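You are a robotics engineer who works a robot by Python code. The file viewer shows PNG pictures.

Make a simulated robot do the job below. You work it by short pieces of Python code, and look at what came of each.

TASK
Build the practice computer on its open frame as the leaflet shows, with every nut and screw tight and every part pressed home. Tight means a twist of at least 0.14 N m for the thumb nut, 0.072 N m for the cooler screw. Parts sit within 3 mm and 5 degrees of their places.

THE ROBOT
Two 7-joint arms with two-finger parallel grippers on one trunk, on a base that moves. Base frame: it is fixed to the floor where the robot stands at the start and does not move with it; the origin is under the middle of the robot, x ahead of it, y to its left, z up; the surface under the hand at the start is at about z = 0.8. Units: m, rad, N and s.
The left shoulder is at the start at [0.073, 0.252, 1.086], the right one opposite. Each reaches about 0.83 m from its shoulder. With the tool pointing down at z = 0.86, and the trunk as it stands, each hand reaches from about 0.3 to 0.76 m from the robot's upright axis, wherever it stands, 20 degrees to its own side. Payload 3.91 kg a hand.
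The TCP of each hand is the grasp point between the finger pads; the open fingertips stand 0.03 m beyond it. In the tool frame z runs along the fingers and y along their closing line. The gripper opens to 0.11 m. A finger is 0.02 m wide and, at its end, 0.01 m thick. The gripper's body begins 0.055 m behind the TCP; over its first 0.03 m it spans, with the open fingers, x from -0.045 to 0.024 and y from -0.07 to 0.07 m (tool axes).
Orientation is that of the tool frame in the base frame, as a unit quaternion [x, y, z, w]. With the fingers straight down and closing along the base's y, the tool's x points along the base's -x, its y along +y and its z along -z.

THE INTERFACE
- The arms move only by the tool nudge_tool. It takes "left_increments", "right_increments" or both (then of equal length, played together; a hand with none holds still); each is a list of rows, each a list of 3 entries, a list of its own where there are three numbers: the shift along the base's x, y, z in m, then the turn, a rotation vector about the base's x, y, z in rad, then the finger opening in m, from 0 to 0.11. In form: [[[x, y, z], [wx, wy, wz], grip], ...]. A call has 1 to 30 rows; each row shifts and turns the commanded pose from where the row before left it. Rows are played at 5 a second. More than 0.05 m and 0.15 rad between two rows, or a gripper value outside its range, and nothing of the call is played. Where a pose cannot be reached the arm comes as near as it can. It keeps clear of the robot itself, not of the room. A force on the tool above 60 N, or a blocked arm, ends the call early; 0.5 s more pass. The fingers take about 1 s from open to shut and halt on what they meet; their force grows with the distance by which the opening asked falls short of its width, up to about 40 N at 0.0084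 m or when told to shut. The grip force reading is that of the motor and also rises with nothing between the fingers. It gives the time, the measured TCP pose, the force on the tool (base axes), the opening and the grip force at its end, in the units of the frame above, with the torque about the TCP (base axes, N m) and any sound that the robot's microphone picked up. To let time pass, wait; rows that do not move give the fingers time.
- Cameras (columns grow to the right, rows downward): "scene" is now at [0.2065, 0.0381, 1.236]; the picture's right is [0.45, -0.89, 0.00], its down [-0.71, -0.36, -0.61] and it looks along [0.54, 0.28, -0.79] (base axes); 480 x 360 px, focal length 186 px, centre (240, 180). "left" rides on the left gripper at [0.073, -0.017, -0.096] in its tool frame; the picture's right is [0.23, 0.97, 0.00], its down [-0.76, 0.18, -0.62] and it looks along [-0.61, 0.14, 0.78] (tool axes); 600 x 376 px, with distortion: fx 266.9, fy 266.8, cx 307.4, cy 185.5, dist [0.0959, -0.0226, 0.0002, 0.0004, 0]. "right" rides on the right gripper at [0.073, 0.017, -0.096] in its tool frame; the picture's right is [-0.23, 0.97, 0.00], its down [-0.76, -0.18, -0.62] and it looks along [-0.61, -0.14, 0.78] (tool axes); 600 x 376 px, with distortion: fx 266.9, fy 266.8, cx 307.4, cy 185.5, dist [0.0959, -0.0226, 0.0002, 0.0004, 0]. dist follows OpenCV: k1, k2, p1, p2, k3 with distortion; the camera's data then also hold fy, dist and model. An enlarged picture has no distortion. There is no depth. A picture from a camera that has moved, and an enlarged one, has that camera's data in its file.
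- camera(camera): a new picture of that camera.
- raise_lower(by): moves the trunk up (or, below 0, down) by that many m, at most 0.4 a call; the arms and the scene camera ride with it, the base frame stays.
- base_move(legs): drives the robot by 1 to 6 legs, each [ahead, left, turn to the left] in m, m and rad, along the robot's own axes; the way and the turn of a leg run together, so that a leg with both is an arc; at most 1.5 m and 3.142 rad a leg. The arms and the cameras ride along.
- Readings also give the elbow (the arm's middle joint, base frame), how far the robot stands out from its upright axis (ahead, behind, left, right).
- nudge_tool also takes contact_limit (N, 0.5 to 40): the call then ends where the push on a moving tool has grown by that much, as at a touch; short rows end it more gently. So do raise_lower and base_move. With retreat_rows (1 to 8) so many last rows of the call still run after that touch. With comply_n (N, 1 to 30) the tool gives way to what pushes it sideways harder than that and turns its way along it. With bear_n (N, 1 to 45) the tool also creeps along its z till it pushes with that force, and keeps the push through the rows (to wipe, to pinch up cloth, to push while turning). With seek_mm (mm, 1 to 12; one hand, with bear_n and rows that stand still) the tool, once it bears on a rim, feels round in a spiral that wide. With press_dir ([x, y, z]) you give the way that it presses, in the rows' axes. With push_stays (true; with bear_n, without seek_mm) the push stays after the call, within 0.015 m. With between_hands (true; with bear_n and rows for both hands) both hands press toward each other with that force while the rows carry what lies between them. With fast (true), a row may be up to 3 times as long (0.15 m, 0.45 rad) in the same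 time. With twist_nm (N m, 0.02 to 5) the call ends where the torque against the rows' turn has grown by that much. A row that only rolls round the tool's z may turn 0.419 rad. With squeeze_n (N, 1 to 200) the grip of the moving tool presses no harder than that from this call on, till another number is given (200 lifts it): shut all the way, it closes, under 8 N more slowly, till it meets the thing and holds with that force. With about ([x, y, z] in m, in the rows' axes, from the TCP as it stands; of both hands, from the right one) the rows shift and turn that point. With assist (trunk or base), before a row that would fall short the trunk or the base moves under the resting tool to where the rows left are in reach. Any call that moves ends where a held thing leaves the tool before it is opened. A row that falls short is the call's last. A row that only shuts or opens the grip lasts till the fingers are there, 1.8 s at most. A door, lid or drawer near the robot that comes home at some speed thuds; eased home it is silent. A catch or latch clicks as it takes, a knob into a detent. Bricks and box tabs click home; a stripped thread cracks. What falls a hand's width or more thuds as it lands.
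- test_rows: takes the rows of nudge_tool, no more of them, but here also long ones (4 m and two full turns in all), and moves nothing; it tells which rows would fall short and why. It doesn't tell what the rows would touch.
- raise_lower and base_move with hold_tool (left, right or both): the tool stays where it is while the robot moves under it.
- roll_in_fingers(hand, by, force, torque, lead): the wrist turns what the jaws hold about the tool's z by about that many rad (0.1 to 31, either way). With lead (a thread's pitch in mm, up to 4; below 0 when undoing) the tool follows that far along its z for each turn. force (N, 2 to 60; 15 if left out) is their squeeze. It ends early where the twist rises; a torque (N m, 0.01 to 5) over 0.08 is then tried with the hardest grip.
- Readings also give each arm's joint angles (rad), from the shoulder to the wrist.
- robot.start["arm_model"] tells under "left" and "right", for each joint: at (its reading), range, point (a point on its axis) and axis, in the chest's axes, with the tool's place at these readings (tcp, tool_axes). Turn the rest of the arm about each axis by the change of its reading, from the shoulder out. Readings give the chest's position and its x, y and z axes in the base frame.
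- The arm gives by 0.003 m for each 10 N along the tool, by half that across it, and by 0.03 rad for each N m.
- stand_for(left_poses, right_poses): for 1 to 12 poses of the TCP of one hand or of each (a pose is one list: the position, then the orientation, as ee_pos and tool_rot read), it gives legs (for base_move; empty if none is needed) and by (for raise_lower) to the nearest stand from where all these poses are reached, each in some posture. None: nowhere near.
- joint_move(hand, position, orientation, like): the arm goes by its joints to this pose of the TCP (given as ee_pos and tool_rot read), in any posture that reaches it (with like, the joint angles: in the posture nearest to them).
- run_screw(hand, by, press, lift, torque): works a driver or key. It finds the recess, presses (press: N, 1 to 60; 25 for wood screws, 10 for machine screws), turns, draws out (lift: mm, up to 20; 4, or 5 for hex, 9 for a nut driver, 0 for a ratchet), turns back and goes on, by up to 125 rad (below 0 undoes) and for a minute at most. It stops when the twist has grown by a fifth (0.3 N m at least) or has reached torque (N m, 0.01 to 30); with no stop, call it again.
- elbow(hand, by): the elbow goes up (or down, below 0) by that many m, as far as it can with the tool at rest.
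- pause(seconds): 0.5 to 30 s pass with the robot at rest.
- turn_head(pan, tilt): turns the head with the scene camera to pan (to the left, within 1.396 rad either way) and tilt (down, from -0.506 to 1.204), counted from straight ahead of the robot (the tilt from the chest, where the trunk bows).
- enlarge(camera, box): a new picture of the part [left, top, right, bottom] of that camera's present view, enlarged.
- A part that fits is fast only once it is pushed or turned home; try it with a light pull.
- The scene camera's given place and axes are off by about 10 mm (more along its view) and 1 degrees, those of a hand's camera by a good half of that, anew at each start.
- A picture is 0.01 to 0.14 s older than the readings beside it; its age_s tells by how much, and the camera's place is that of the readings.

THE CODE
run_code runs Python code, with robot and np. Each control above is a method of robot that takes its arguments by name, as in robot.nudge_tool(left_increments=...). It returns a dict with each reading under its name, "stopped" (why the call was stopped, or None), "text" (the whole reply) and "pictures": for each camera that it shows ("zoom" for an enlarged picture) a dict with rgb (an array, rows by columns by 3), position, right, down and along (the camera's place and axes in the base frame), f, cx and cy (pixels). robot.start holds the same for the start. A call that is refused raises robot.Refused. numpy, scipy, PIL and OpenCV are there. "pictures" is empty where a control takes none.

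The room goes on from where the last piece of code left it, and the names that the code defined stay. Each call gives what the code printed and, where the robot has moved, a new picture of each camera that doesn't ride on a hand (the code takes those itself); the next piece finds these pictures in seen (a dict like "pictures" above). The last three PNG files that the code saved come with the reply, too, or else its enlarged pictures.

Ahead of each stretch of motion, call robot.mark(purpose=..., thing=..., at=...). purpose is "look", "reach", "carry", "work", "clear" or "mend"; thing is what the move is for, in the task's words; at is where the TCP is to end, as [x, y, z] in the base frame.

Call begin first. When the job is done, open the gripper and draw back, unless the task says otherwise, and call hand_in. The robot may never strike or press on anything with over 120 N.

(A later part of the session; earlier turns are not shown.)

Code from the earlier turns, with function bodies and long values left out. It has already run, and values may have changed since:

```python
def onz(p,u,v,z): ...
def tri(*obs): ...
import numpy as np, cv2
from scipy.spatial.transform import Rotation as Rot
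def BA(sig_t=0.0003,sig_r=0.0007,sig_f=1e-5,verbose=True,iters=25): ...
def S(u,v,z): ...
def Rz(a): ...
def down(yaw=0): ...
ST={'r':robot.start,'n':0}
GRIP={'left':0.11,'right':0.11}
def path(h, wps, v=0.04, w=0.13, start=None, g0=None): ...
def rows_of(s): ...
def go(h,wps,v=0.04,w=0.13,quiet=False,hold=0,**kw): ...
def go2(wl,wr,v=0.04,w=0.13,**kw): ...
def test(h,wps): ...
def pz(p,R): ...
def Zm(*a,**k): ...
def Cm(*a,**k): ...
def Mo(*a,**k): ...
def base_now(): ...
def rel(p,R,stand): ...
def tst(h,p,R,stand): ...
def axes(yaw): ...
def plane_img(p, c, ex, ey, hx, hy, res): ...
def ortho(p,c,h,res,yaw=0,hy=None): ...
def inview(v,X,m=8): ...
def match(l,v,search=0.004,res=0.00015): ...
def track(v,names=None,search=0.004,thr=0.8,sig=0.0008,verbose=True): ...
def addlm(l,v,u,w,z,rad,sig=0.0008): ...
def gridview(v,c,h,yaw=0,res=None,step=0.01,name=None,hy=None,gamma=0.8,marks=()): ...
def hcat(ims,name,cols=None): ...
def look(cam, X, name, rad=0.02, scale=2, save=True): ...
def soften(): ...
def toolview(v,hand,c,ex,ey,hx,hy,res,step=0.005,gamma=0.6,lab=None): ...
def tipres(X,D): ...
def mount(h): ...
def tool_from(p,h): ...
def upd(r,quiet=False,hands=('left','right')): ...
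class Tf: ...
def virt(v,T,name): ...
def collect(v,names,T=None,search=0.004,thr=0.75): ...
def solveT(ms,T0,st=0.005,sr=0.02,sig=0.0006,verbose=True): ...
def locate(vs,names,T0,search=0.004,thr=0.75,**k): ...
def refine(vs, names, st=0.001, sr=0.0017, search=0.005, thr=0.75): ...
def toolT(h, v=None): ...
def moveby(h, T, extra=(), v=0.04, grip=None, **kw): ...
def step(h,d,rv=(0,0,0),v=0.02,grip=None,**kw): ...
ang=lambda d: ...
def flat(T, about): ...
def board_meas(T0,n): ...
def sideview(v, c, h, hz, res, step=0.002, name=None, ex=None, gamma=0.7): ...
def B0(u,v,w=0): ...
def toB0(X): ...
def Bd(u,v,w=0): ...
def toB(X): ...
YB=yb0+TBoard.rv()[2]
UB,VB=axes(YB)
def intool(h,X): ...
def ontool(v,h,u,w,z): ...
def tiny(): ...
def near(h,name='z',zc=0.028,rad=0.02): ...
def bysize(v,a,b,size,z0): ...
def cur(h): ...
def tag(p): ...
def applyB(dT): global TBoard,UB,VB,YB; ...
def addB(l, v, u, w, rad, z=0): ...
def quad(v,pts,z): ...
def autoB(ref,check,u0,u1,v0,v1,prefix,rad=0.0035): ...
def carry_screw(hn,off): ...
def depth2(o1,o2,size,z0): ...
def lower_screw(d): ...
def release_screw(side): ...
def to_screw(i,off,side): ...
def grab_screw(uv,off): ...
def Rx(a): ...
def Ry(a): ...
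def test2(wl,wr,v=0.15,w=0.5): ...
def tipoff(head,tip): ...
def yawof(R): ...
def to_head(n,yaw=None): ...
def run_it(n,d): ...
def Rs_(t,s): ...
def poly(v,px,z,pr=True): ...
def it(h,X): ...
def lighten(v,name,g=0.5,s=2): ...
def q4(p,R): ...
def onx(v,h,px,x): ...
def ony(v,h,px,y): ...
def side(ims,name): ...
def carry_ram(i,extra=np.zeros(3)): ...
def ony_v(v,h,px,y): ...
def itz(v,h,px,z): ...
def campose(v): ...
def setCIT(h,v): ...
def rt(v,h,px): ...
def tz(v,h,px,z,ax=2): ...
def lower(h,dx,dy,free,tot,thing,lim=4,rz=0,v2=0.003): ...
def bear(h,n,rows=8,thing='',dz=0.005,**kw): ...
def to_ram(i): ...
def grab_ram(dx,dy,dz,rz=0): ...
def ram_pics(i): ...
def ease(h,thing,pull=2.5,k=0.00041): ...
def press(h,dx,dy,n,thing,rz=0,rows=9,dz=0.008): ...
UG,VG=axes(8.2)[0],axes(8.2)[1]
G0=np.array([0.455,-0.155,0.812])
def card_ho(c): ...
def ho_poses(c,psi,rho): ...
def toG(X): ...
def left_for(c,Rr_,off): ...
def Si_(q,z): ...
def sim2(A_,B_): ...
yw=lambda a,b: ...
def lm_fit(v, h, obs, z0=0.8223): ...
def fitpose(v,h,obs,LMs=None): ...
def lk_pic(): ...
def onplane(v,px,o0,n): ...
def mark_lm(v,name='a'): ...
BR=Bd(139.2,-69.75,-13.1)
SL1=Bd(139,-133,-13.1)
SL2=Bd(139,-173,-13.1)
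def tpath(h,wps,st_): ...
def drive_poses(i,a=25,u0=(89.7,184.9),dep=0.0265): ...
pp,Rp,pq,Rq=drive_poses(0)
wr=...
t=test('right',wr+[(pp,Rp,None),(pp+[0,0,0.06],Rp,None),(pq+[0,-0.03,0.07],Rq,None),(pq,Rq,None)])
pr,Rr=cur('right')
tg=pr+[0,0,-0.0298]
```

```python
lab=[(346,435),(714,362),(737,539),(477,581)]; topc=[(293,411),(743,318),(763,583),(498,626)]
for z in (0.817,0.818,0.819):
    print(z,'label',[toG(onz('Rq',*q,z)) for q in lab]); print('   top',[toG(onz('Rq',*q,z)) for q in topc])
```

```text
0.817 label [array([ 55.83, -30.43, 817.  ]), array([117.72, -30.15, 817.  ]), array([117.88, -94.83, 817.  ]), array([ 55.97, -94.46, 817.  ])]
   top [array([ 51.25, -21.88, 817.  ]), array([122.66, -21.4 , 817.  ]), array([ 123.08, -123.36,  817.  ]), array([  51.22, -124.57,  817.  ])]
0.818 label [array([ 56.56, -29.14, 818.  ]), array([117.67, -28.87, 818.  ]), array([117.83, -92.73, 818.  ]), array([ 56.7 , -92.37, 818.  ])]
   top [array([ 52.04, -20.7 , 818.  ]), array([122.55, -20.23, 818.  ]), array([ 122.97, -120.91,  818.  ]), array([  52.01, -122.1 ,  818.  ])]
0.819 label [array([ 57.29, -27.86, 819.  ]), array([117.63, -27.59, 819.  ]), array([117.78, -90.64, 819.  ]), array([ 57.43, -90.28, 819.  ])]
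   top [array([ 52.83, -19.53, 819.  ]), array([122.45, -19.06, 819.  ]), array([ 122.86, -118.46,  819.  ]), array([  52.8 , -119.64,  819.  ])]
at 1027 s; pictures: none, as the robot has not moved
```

```python
def drive_in_tool(u,v,ztop):
    p_,R_=cur('right'); o=G0+UG*u*1e-3+VG*v*1e-3; o[2]=ztop-0.00475
    return R_.inv().apply(o-p_), R_.inv()*Rz(8.2)
def drive_goal(S_,h,DT):
    Rd=Rz(YB-0.05)*Rx(90); Rt_=Rd*DT[1].inv(); return S_+[0,0,h]-Rt_.apply(DT[0]),Rt_
DT=drive_in_tool(87.7,-119.2,0.819); print(DT[0]*1000)
def carry_drive(S_,DT):
    p_,R_=cur('right'); hq,Rq=drive_goal(S_,0.026+0.012,DT)
    from scipy.spatial.transform import Slerp
    sl=Slerp([0,1],Rot.concatenate([R_,Rq]))
    a=p_+[0,0,0.06]; b=hq-0.03*VB+[0,0,0.025]
    wr=[(p_+[0,0,0.012],None,None,0.006),(a,sl(0.05),None,0.02),((a+b)/2+[0,0,0.03],sl(0.55),None),(b,sl(0.97),None),(hq+[0,0,0.012]-0.003*VB,Rq,None,0.015),(hq,Rq,None,0.006)]
    t=test('right',wr+[(hq-[0,0,0.04],Rq,None)]); print(t,hq)
    if not t.startswith('every'): return
    robot.mark(purpose='carry',thing='drive',at=(hq-[0,0,0.038]).tolist())
    go('right',wr,v=0.03,w=0.11); print(ST['r']['right_joint angles'])
def drive_pics(S_):
    Mo('right','Rq',3,region=(100,0,520,270),show=False); look('scene',S_+[0,0,0.045],'zs',0.05,save=False); tiny(); lighten('Rq','a',0.55,s=1); lighten('zs','b',0.5)
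carry_drive(SL1,DT); drive_pics(SL1)
```

```text
[-67.3811   0.1689  57.2697]
every row is in reach [0.5519 0.0558 0.9329]
t=1031.9 stopped=None
 right p=[0.553  0.0566 0.9324] rv=[ 44.49  54.01 -70.5 ] w=0.0691 ff=39.5 F=[-0.5  0.4 -0.6] M=[-0.02  0.    0.  ]
 err [ 1.1  0.8 -0.4] [ 0.01  0.17 -0.34]
[1.84, 1.215, -1.511, 2.096, -0.726, 0.696, -1.197]
at 1032 s; pictures: scene, tiny.png, a.png, b.png
```

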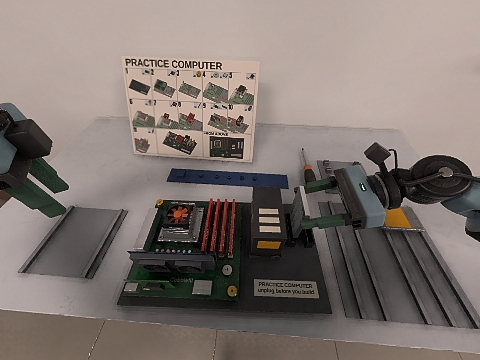

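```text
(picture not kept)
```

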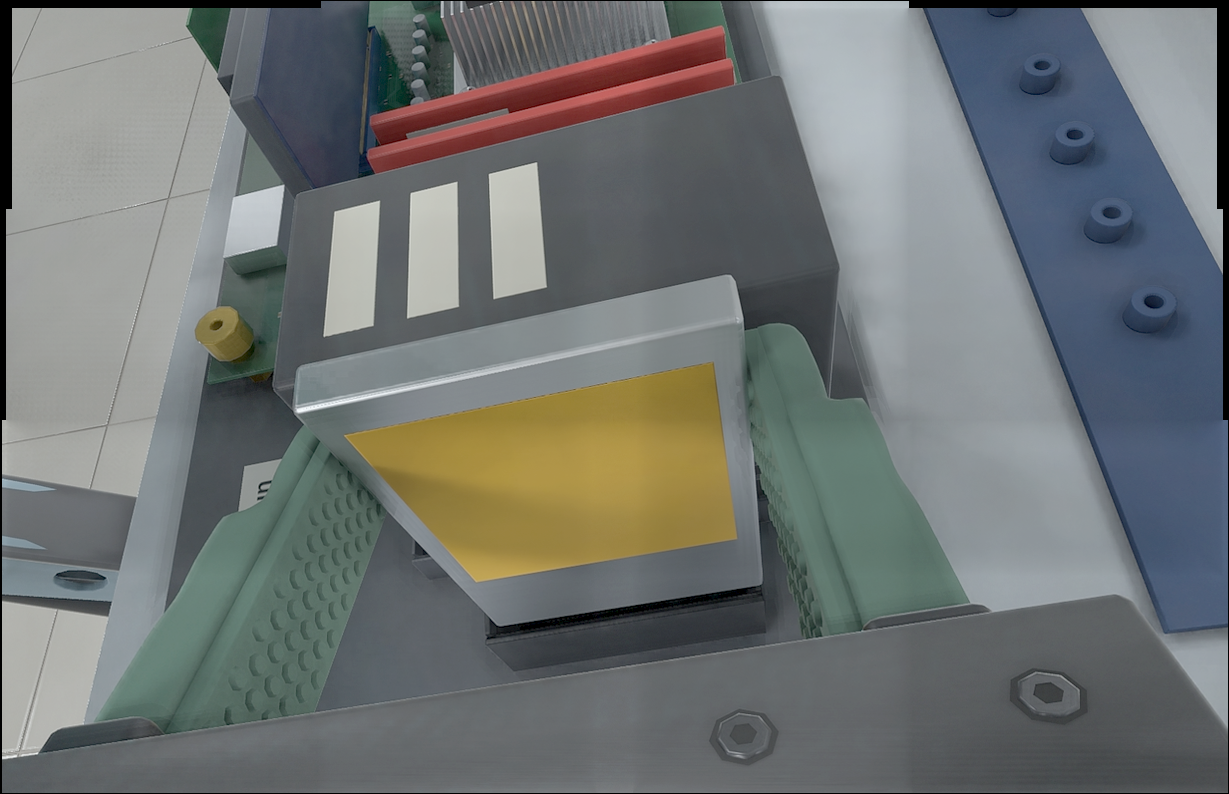

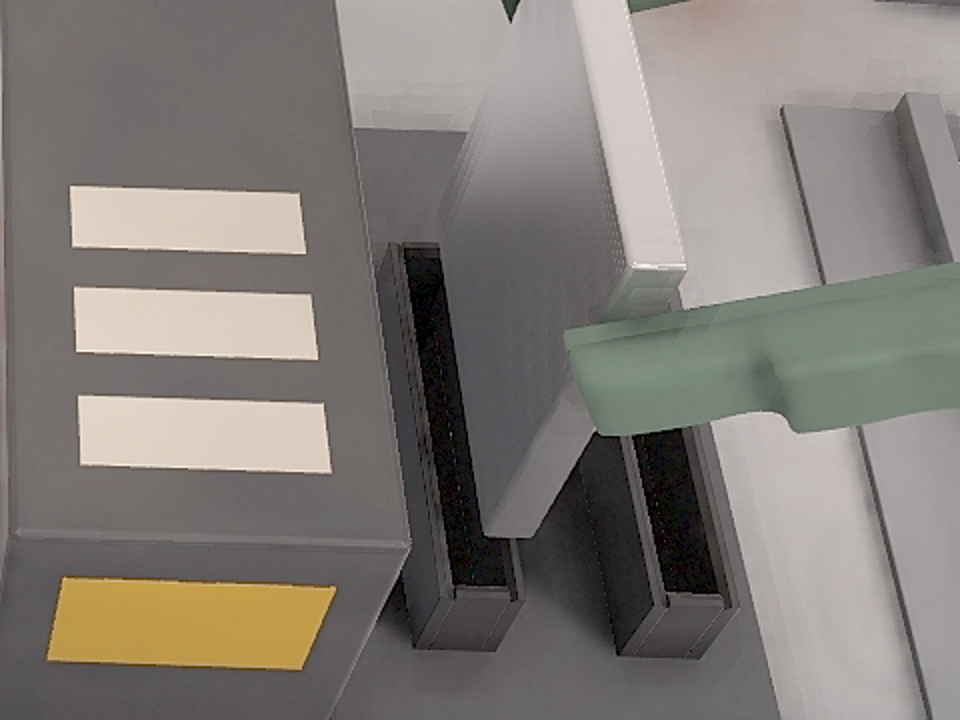

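```python
for nm,a_,b_ in [('sleeve nr top',(524,602),(486,638)),('sleeve nr base',(497,651),(514,671)),('drive nr bot',(531,538),(498,626)),('drive nr top',(686,268),(293,411))]:
    X_,e_=tri(('zs',*a_),('Rq',*b_)); print(nm,toB(X_).round(2),(e_*1000).round(2))
pr,Rr=cur('right'); O_=pr+Rr.apply(DT[0]); print('pred origin',toB(O_).round(2),'tilt',np.degrees(((Rr*DT[1])*(Rz(YB)*Rx(90)).inv()).as_rotvec()).round(2))
zb_=O_[2]
print('scene drive',[toB(onz('zs',*q,zb_)).round(2) for q in [(484,536),(531,538),(439,232)]],[toB(onz('zs',*q,zb_+0.0998)).round(2) for q in [(629,266),(687,268)]])
print('scene sleeve',[toB(onz('zs',*q,0.8355)).round(2) for q in [(441,599),(524,602),(389,243)]])
print('hand drive',[toB(onz('Rq',*q,zb_)).round(2) for q in [(498,626),(763,583)]],'sleeve',[toB(onz('Rq',*q,0.8355)).round(2) for q in [(486,638),(764,596)]],[toB(onz('Rq',*q,0.8095)).round(2) for q in [(514,671),(765,631)]])
```

```text
sleeve nr top [  98.78 -137.96   17.54] [1.15 1.15]
sleeve nr base [  99.02 -139.35   -8.03] [0.56 0.56]
drive nr bot [ 106.14 -138.67   27.88] [0.36 0.36]
drive nr top [ 106.18 -138.51  125.67] [0.43 0.43]
pred origin [ 140.11 -132.36   24.48] tilt [ 0.01  0.17 -0.39]
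scene drive [array([ 107.48, -131.28,   24.48]), array([ 107.4 , -140.  ,   24.48]), array([ 172.78, -132.23,   24.48])] [array([ 106.71, -130.73,  124.28]), array([ 106.69, -139.53,  124.28])]
scene sleeve [array([  99.96, -124.65,   12.85]), array([  99.93, -140.22,   12.85]), array([ 176.83, -124.74,   12.85])]
hand drive [array([ 105.29, -137.01,   24.48]), array([ 175.26, -137.08,   24.48])] sleeve [array([  97.95, -135.24,   12.85]), array([ 175.39, -136.06,   12.85])] [array([  97.85, -137.18,  -13.15]), array([ 174.86, -136.83,  -13.15])]
at 1032 s; pictures: none, as the robot has not moved
```

```python
def drive_move(du,dv,dz,rz=0,ru=0,rv_=0,v=0.003,**kw):
    p_,R_=cur('right'); O_=p_+R_.apply(DT[0]); dR=Rot.from_rotvec(np.radians(rz*np.array([0,0,1])+ru*UB+rv_*VB))
    On=O_+(du*UB+dv*VB+[0,0,dz])*1e-3; Rn=dR*R_
    go('right',[(On-Rn.apply(DT[0]),Rn,None,v)],**kw); print('down',round((p_[2]-cur('right')[0][2])*1000,1))
drive_move(-3.2,3.3,-7,rz=0.45,rv_=-0.15)
def drive_zoom(S_):
    look('right',S_+[0,0,0.028],'z3',0.04,save=False); look('scene',S_+[0,0,0.03],'zs',0.02,save=False); lighten('z3','a',0.5); lighten('zs','b',0.5)
drive_zoom(SL1)
```

```text
t=1032.8 stopped=None
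 right p=[0.5485 0.0599 0.9256] rv=[ 44.22  54.07 -70.05] w=0.0691 ff=40.2 F=[ 0.2 -0.3 -0.7] M=[-0.04 -0.03  0.  ]
 err [-0.7  0.6  0.2] [-0.06  0.08  0.04]
down 6.8
at 1033 s; pictures: scene, a.png, b.png
```

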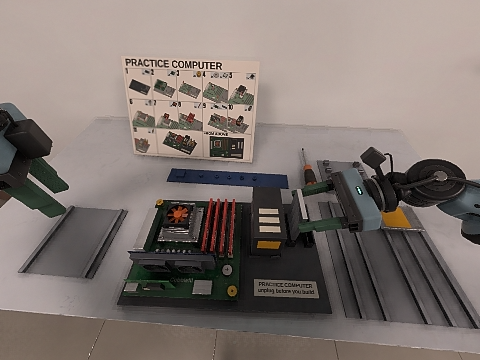

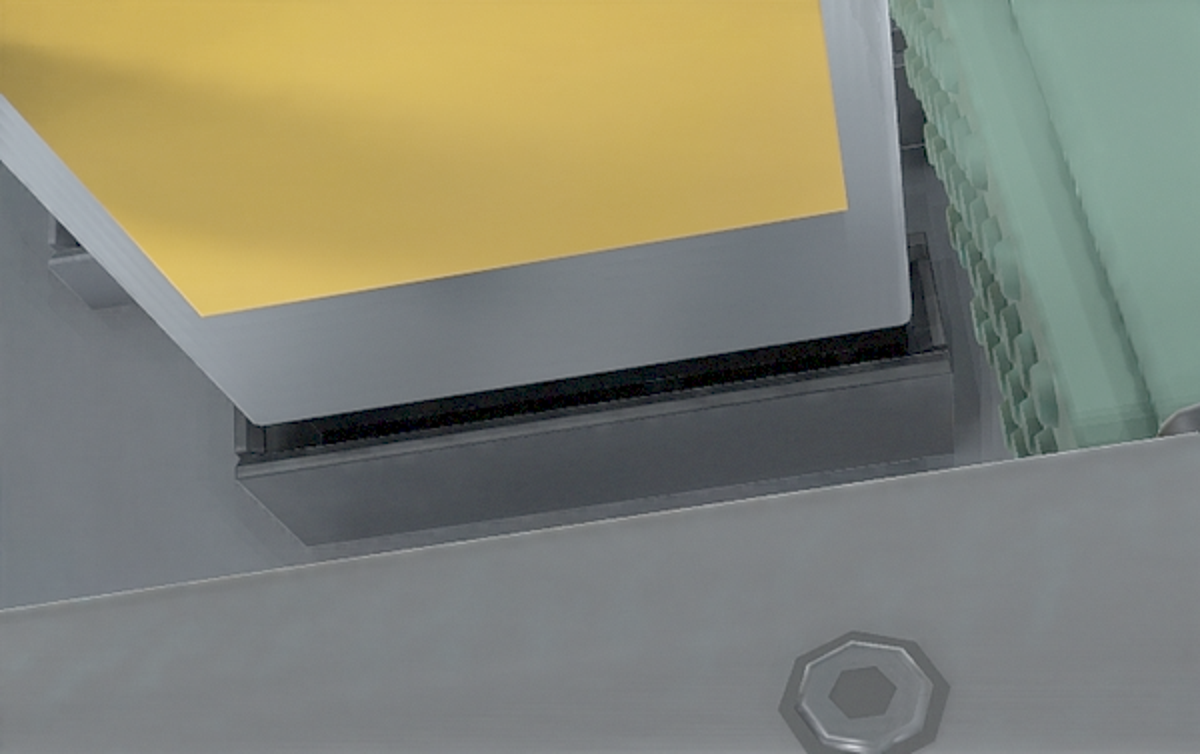

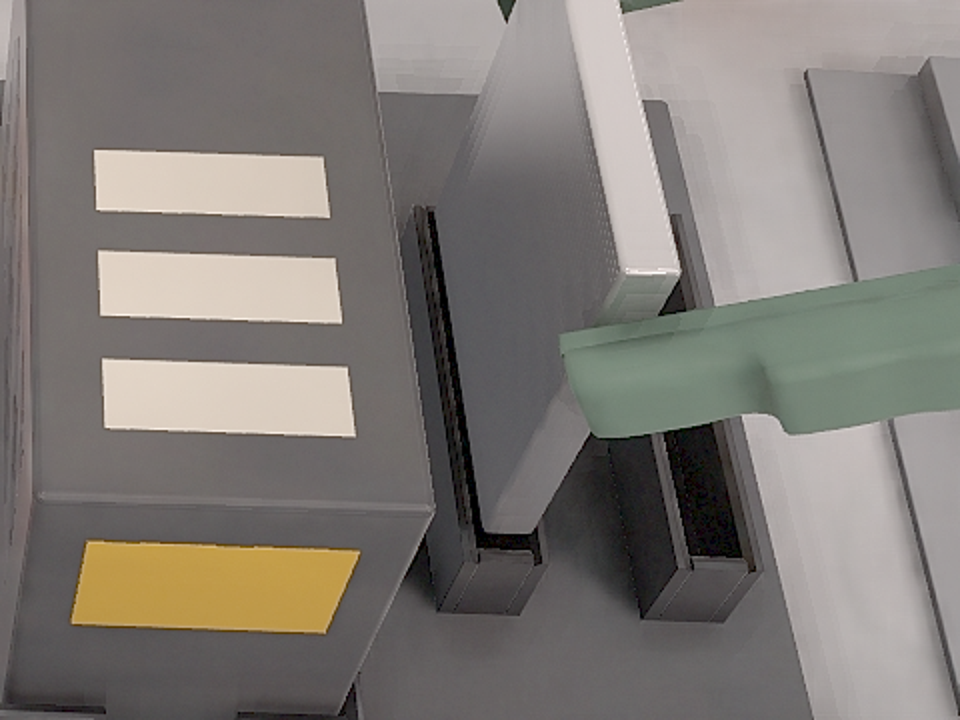

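```python
import inspect
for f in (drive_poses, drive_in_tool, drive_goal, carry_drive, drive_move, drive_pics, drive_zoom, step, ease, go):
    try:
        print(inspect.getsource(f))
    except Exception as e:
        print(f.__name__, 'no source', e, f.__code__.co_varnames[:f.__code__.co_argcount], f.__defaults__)
print(SL1, SL2, DT)
print(cur('right'))
```

```text
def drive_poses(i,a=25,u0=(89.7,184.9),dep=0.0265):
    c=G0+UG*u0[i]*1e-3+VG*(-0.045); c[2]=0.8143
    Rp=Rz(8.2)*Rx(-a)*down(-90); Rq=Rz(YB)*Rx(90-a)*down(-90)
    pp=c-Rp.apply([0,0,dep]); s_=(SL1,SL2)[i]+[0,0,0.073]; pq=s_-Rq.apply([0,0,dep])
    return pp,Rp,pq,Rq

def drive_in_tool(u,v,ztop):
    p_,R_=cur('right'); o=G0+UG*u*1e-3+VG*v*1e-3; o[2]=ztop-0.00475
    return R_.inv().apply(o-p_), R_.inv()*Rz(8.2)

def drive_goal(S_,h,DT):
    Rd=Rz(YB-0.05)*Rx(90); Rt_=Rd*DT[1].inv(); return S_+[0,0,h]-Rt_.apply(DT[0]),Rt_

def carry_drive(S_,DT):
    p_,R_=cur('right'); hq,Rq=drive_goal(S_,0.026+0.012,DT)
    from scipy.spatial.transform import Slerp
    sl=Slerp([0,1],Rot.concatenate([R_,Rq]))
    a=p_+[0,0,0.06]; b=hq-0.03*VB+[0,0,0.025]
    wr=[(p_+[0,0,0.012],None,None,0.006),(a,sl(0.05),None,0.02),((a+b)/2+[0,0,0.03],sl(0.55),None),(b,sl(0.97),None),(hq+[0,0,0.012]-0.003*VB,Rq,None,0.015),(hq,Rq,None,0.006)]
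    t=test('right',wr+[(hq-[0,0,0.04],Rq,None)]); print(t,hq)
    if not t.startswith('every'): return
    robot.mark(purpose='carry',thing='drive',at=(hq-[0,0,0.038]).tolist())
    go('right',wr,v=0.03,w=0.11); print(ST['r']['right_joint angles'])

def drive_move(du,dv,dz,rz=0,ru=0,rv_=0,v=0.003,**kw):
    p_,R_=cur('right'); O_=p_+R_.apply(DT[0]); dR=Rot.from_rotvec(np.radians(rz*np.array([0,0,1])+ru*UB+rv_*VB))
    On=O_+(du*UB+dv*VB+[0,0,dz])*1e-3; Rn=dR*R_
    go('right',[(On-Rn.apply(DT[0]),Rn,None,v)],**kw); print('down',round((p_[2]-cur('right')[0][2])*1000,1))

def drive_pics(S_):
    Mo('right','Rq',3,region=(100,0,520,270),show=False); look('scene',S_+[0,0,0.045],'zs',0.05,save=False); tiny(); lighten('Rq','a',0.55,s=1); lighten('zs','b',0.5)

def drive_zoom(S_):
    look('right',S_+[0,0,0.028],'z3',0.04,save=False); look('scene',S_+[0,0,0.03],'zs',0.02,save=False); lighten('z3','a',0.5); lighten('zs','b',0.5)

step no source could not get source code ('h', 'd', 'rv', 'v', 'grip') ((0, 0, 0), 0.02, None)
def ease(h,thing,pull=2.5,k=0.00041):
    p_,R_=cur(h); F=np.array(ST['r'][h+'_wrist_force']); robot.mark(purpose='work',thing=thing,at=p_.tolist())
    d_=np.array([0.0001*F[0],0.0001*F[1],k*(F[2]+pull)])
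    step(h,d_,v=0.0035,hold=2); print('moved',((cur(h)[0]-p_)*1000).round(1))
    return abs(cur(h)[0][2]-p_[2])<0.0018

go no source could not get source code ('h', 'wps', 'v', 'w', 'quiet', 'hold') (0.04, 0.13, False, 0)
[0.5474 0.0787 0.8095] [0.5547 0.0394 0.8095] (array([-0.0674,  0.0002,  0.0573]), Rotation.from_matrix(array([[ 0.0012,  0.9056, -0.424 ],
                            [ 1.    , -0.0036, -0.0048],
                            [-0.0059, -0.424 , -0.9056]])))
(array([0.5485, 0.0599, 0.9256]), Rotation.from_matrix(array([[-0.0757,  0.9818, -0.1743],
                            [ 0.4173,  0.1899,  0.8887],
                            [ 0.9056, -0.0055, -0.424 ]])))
at 1033 s; pictures: none, as the robot has not moved
```

```python
drive_zoom(SL1)
p_,R_=cur('right'); O_=p_+R_.apply(DT[0]); print(O_, (O_-SL1)@UB*1000,(O_-SL1)@VB*1000, (O_-SL1)[2]*1000, (R_*DT[1]).as_matrix().round(4), YB)
print(ST['r']['right_wrist_force'])
```

```text
[0.5438 0.0827 0.8403] -2.7964644136035486 4.584223032671436 30.72533948214451 [[ 0.9827  0.0018  0.1852]
 [ 0.1852  0.0004 -0.9827]
 [-0.0019  1.      0.    ]] 10.569586259705343
[0.2, -0.3, -0.7]
at 1033 s; pictures: a.png, b.png
```

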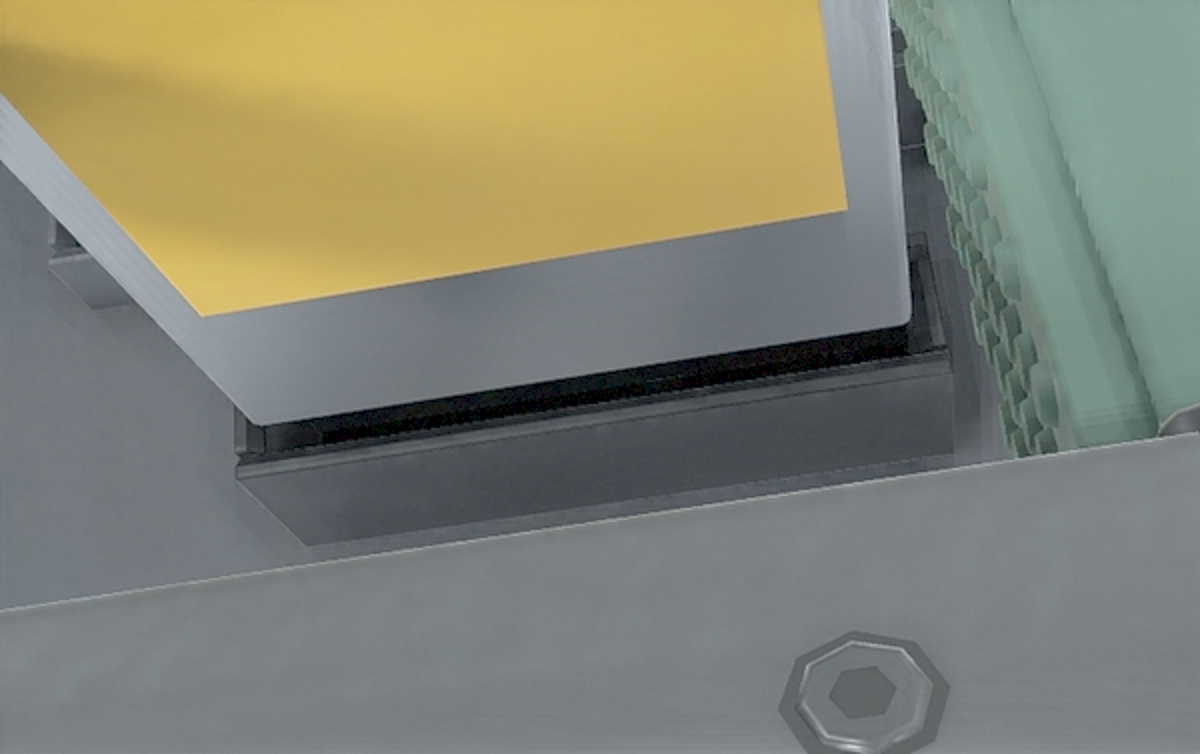

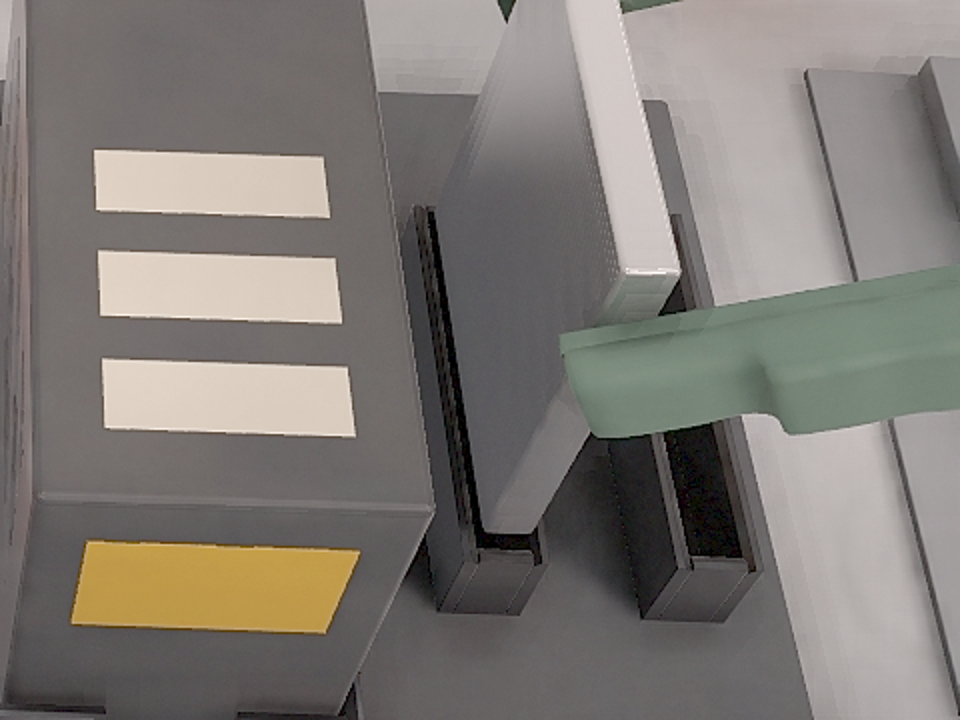

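```python
def rel(X,S_): 
    d=(np.array(X)-S_); return np.array([d@UB,d@VB,d[2]]).round(4)*1000
for zz in (0.8395,0.841):
    print('z',zz)
    for nm,px in (('drive L',(252,426)),('drive R',(911,322))):
        print(' hand',nm,rel(onz('z3',*px,zz),SL1))
    for nm,px in (('drive L',(483,532)),('drive R',(534,534))):
        print(' scene',nm,rel(onz('zs',*px,zz),SL1))
for nm,px in (('sl L',(236,478)),('sl R',(950,370)),('in L',(245,455)),('in R',(935,345))):
    print(' hand',nm,rel(onz('z3',*px,0.8355),SL1))
for nm,px in (('sl L',(466,561)),('sl R',(549,565)),('far L',(414,208))):
    print(' scene',nm,rel(onz('zs',*px,0.8355),SL1))
```

```text
z 0.8395
 hand drive L [-38.2  -0.1  30. ]
 hand drive R [32.3  0.2 30. ]
 scene drive L [-34.7   5.2  30. ]
 scene drive R [-34.8  -4.4  30. ]
z 0.841
 hand drive L [-37.7  -0.7  31.5]
 hand drive R [32.3 -0.5 31.5]
 scene drive L [-35.4   5.6  31.5]
 scene drive R [-35.4  -3.9  31.5]
 hand sl L [-41.5  -4.2  26. ]
 hand sl R [35.5 -4.1 26. ]
 hand in L [-40.4  -1.7  26. ]
 hand in R [34.5 -1.2 26. ]
 scene sl L [-38.8   8.1  26. ]
 scene sl R [-39.   -7.4  26. ]
 scene far L [37.5  8.1 26. ]
at 1033 s; pictures: none, as the robot has not moved
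```

```python
p_,R_=cur('right')
robot.mark(purpose='carry',thing='drive',at=(p_-[0,0,0.030]).tolist())
drive_move(0,-0.4,-26,v=0.003,contact_limit=7)
print(ST['r']['text'][:700])
drive_zoom(SL1)
```

```text
t=1034.9 stopped=None
 right p=[0.5487 0.0595 0.9005] rv=[ 44.24  54.2  -70.08] w=0.0691 ff=39.9 F=[-0.8 -0.6  2.6] M=[-0.04  0.03 -0.01]
 err [0.1 0.1 1. ] [ 0.08  0.1  -0.02]
down 25.0
t: 1034.9
left_ee_pos: [0.4201, 0.4676, 1.032]
left_tool_rot: [0.424, 0.906, -0.001, -0.005]
left_wrist_force: [0.7, 0.5, 0.5]
left_moment: [0.02, 0.02, 0.0]
left_width: 0.0396
left_finger_force: 0.1
left_joint angles: [2.244, 1.051, -1.279, 2.187, 1.883, -1.871, 0.098]
left_elbow: [0.2353, 0.6943, 1.127]
right_ee_pos: [0.5481, 0.0592, 0.9002]
right_tool_rot: [0.539, 0.649, 0.34, -0.415]
right_wrist_force: [-0.8, -0.6, 2.6]
right_moment: [-0.04, 0.03, -0.01]
right_width: 0.0691
right_finger_force: 39.9
right_joint angles: [1.765, 1.192, -1.52, 2.075, -0.735, 0.667, -1.271]
right_elbow: [0.4232, -0.3677, 1.0406]
right joints allow a turn about the tool's z of: [5.061, -1.92]
trunk travel left
at 1035 s; pictures: scene, a.png, b.png
```

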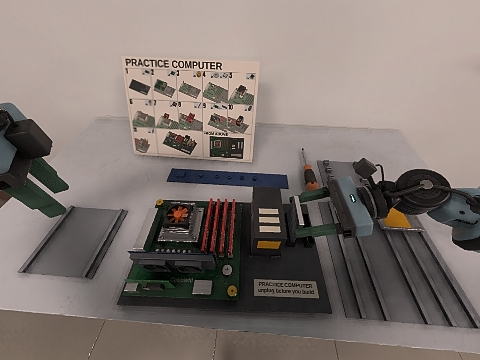

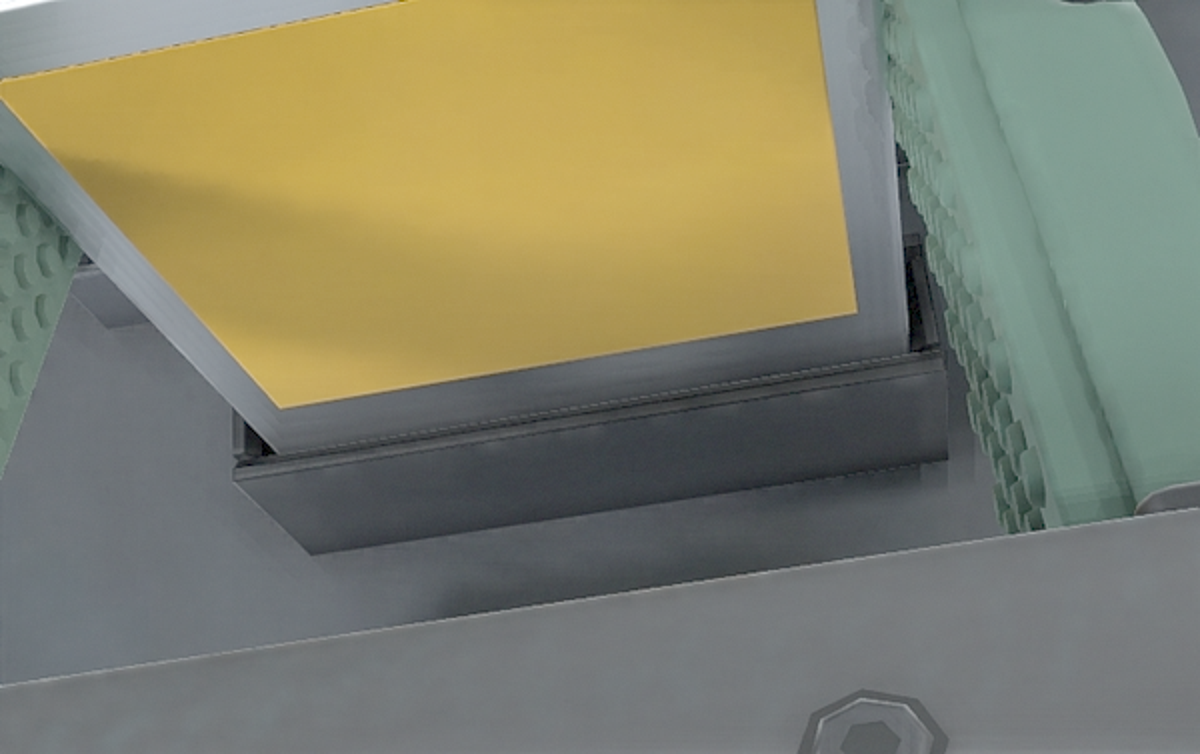

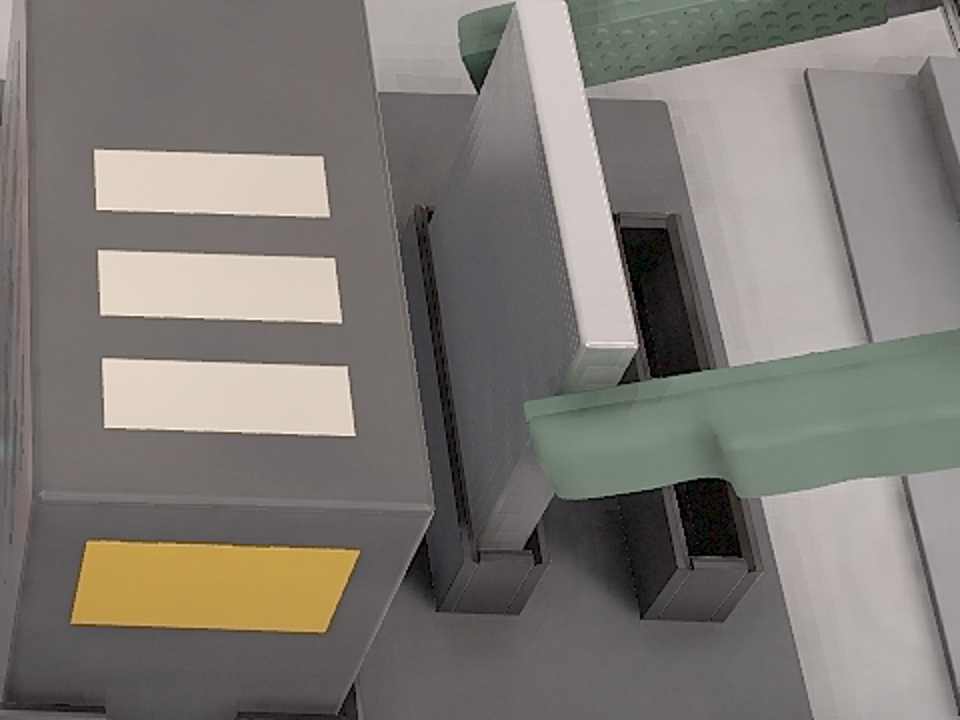

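```python
p_,R_=cur('right')
robot.mark(purpose='work',thing='drive',at=(p_-[0,0,0.005]).tolist())
r=robot.nudge_tool(right_increments=[[[0,0,0],[0,0,0],GRIP['right']]]*6,bear_n=20,press_dir=[0,0,-1])
upd(r)
print(r['text'][:2000])
print((cur('right')[0]-p_)*1000)
```

```text
t=1036.3 stopped=None
 left p=[0.4202 0.4678 1.0307] rv=[ -0.     0.47 -50.17] w=0.0396 ff=0.0 F=[ 0.1 -0.3 -0.1] M=[ 0.03 -0.01 -0.02]
 right p=[0.5495 0.0592 0.8991] rv=[ 44.5   54.48 -70.03] w=0.0691 ff=39.6 F=[-0.4  0.  18.7] M=[ 0.02  0.22 -0.03]
 >> left_mean force: [0.32, 0.1, -0.05] | right_mean force: [-0.68, -1.03, 16.0] | heard: snap
t: 1036.3
left_ee_pos: [0.4188, 0.4687, 1.032]
left_tool_rot: [0.424, 0.906, -0.002, -0.004]
left_wrist_force: [0.1, -0.3, -0.1]
left_mean force: [0.32, 0.1, -0.05]
left_moment: [0.03, -0.01, -0.02]
left_width: 0.0396
left_finger_force: 0.0
left_joint angles: [2.244, 1.051, -1.279, 2.187, 1.883, -1.871, 0.098]
left_elbow: [0.2364, 0.6905, 1.1251]
right_ee_pos: [0.5495, 0.0589, 0.8993]
right_tool_rot: [0.538, 0.647, 0.342, -0.418]
right_wrist_force: [-0.4, 0.0, 18.7]
right_mean force: [-0.68, -1.03, 16.0]
right_moment: [0.02, 0.22, -0.03]
right_width: 0.0691
right_finger_force: 39.6
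right_joint angles: [1.751, 1.192, -1.513, 2.07, -0.724, 0.667, -1.283]
right_elbow: [0.4273, -0.3671, 1.0402]
right joints allow a turn about the tool's z of: [5.061, -1.92]
trunk travel left (down, up): [-0.352, 0.163]
robot x, y, heading: [0.0961, 0.1223, 0.215]
stands out: [0.485, 0.306, 0.597, 0.618]
chest position: [0.1486, 0.1337, 1.0991]
chest axes: [[0.8413, 0.1871, -0.5071], [-0.2173, 0.9761, -0.0003], [0.4949, 0.1104, 0.8619]]
head pan, tilt: [0.0, 0.848]
heard: snap
[ 0.8564 -0.3649 -1.4743]
at 1036 s; pictures: scene
```

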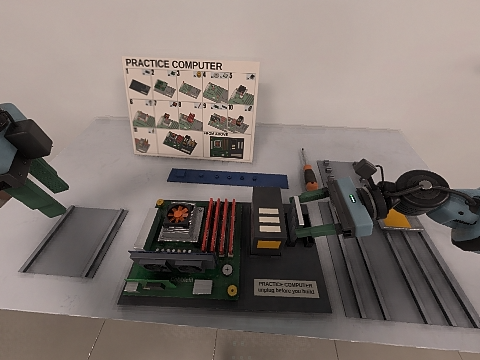

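```python
ok=ease('right','drive',pull=2.5,k=0.00043); print(ok)
drive_zoom(SL1)
p_,R_=cur('right'); O_=p_+R_.apply(DT[0]); print(rel(O_,SL1))
```

```text
t=1037.4 stopped=None
 right p=[0.5495 0.0593 0.899 ] rv=[ 44.46  54.45 -70.05] w=0.0691 ff=39.5 F=[ 0.3 -0.5 -5.4] M=[ 0.19  0.06 -0.04]
 >> left_mean force: [0.16, -0.27, 0.24] | right_mean force: [-0.38, 0.05, -3.9]
 err [ 0.   0.1 -9.1] [-0.05  0.    0.  ]
moved [-0.   0.1 -0. ]
True
[-2.   4.4  4.4]
at 1037 s; pictures: scene, a.png, b.png
```

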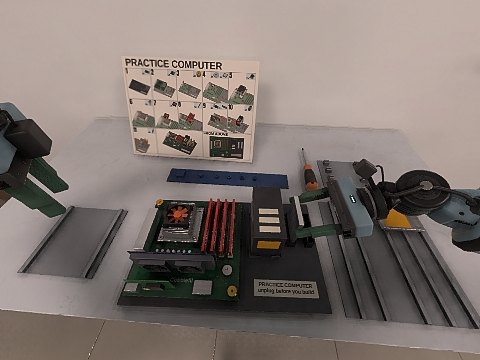

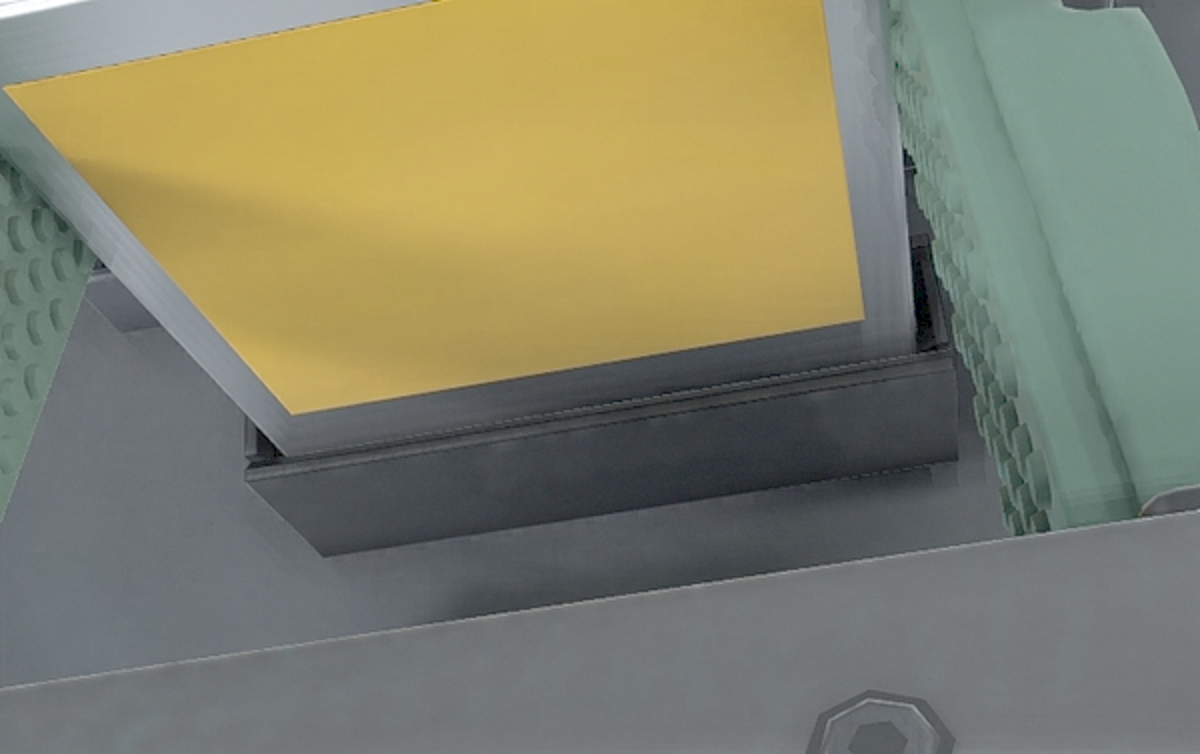

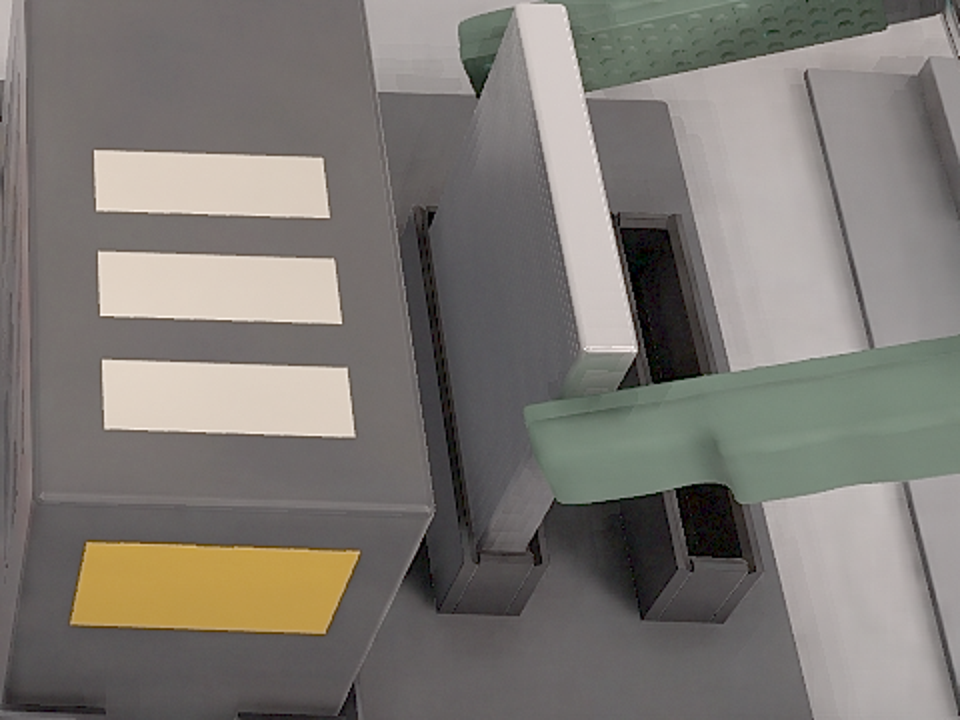

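```python
for zz in (0.908,0.911,0.914,0.917):
    A=[rel(onz('zs',*px,zz),SL1) for px in ((583,349),(636,348),(517,4),(566,4))]
    print(zz,A, np.linalg.norm(A[0]-A[2]).round(1))
r=robot.enlarge(camera='scene',box=[128,122,208,162])
from PIL import Image
Image.fromarray(r['pictures']['zoom']['rgb']).save('c.png'); print(r['pictures']['zoom']['rgb'].shape)
```

```text
0.908 [array([-32.1,   3.1,  98.5]), array([-31.6,  -5.8,  98.5]), array([38.2,  2.8, 98.5]), array([38.6, -6.3, 98.5])] 70.3
0.911 [array([-33.7,   4.1, 101.5]), array([-33.2,  -4.7, 101.5]), array([ 36. ,   3.8, 101.5]), array([ 36.4,  -5.2, 101.5])] 69.7
0.914 [array([-35.3,   5.1, 104.5]), array([-34.8,  -3.6, 104.5]), array([ 33.8,   4.9, 104.5]), array([ 34.1,  -4.1, 104.5])] 69.1
0.917 [array([-36.9,   6.2, 107.5]), array([-36.4,  -2.4, 107.5]), array([ 31.6,   5.9, 107.5]), array([ 31.9,  -3. , 107.5])] 68.5
(360, 480, 3)
at 1037 s; pictures: c.png
```

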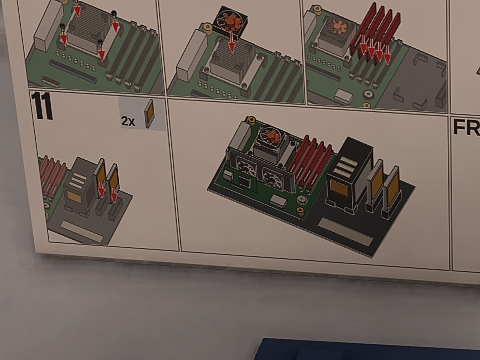

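```python
r=robot.enlarge(camera='scene',box=[174,138,206,162])
im=Image.fromarray(r['pictures']['zoom']['rgb']).resize((1200,900),Image.BICUBIC)
a=np.array(im).astype(float)/255; a=(a/a.max())**0.7
Image.fromarray((a*255).astype(np.uint8)).save('c.png')
```

```text
at 1037 s; pictures: c.png
```

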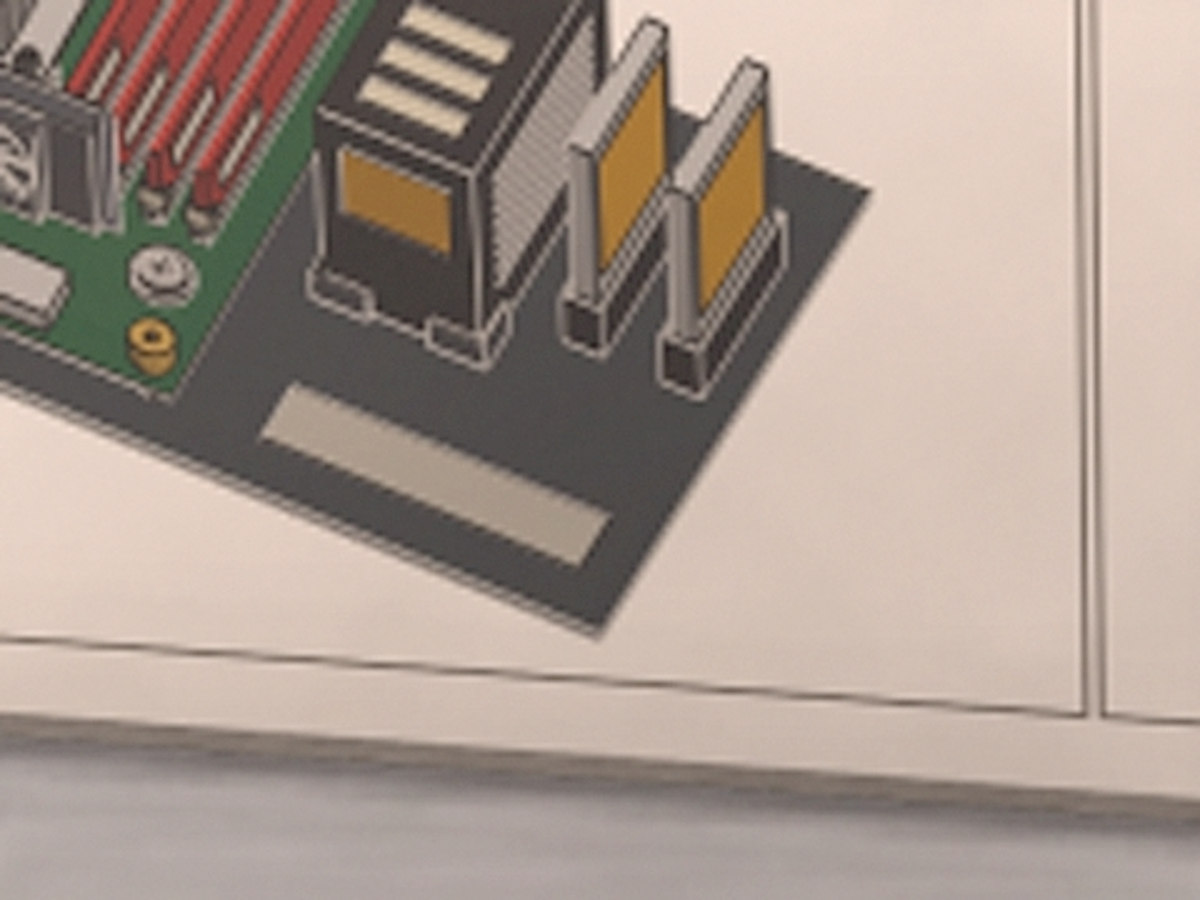

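```python
from scipy.spatial.transform import Slerp
pp,Rp,pq,Rq=drive_poses(1)
p_,R_=cur('right'); print(p_,pp,pq)
sl=Slerp([0,1],Rot.concatenate([R_,Rp]))
a=p_-R_.apply([0,0,0.045])+[0,0,0.004]
hov=pp+[0,0,0.03]
mid=(a+hov)/2+[0,0,0.035]
wr=[(a,sl(0.03),None,0.02),(mid,sl(0.5),None),(hov+[0,0,0.02],sl(0.97),None),(hov,Rp,None,0.015)]
print(a,mid,hov); print(test('right',wr+[(pp,Rp,None)]))
look('scene',G0+UG*0.184+VG*(-0.07)+[0,0,0.0],'zs',0.08,save=False); tiny(); lighten('zs','b',0.6)
```

```text
[0.5495 0.0593 0.899 ] [ 0.6428 -0.1621  0.8383] [0.5591 0.0157 0.8937]
[0.5574 0.0192 0.9218] [ 0.6001 -0.0715  0.9301] [ 0.6428 -0.1621  0.8683]
every row is in reach
at 1037 s; pictures: scene, tiny.png, b.png
```

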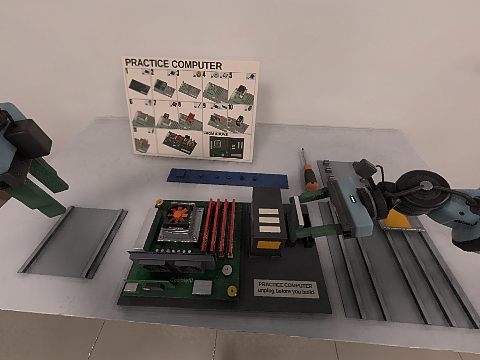

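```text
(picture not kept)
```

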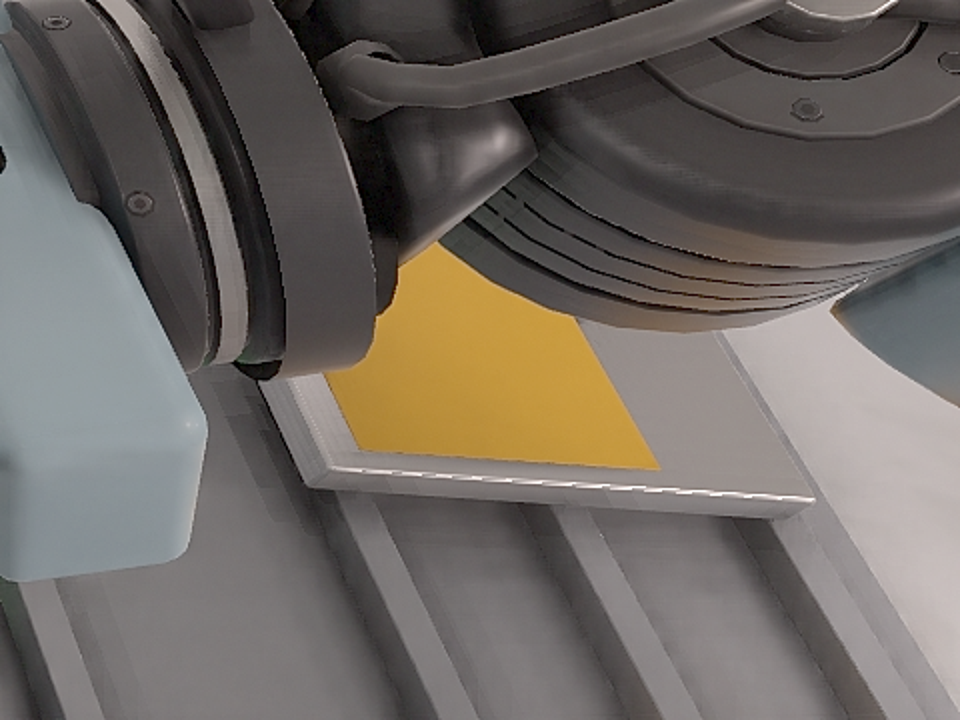

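```python
robot.mark(purpose='clear',thing='drive',at=a.tolist())
step('right',[0,0,0],grip=0.082,hold=1)
p_,R_=cur('right')
robot.mark(purpose='reach',thing='drive',at=pp.tolist())
go('right',wr,v=0.03,w=0.11); print(ST['r']['right_joint angles'])
Mo('right','Rq',3,region=(100,0,520,270),show=False); look('scene',SL1+[0,0,0.05],'zs',0.06,save=False); tiny(); lighten('Rq','a',0.6,s=1); lighten('zs','b',0.55)
```

```text
t=1038.2 stopped=None
 right p=[0.5486 0.0599 0.9012] rv=[ 44.6   54.13 -69.48] w=0.0821 ff=0.1 F=[0.1 0.4 0.2] M=[-0.05  0.01 -0.04]
 >> left_mean force: [0.01, -0.34, 0.02] | right_mean force: [-0.29, -0.09, -1.6]
 err [-0.9  0.6  2.2] [ 0.04 -0.54  0.33]
t=1042.6 stopped=None
 right p=[ 0.6439 -0.1628  0.8689] rv=[-17.89 -20.84 -80.73] w=0.0821 ff=0.1 F=[ 0.7  0.3 -0.1] M=[ 0.02  0.01 -0.01]
 err [ 1.1 -0.7  0.6] [-0.18 -0.21 -0.32]
[2.168, 1.061, -1.784, 1.93, -1.859, 1.766, -0.625]
at 1043 s; pictures: scene, tiny.png, a.png, b.png
```

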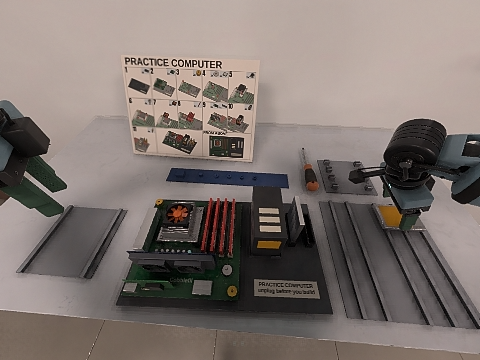

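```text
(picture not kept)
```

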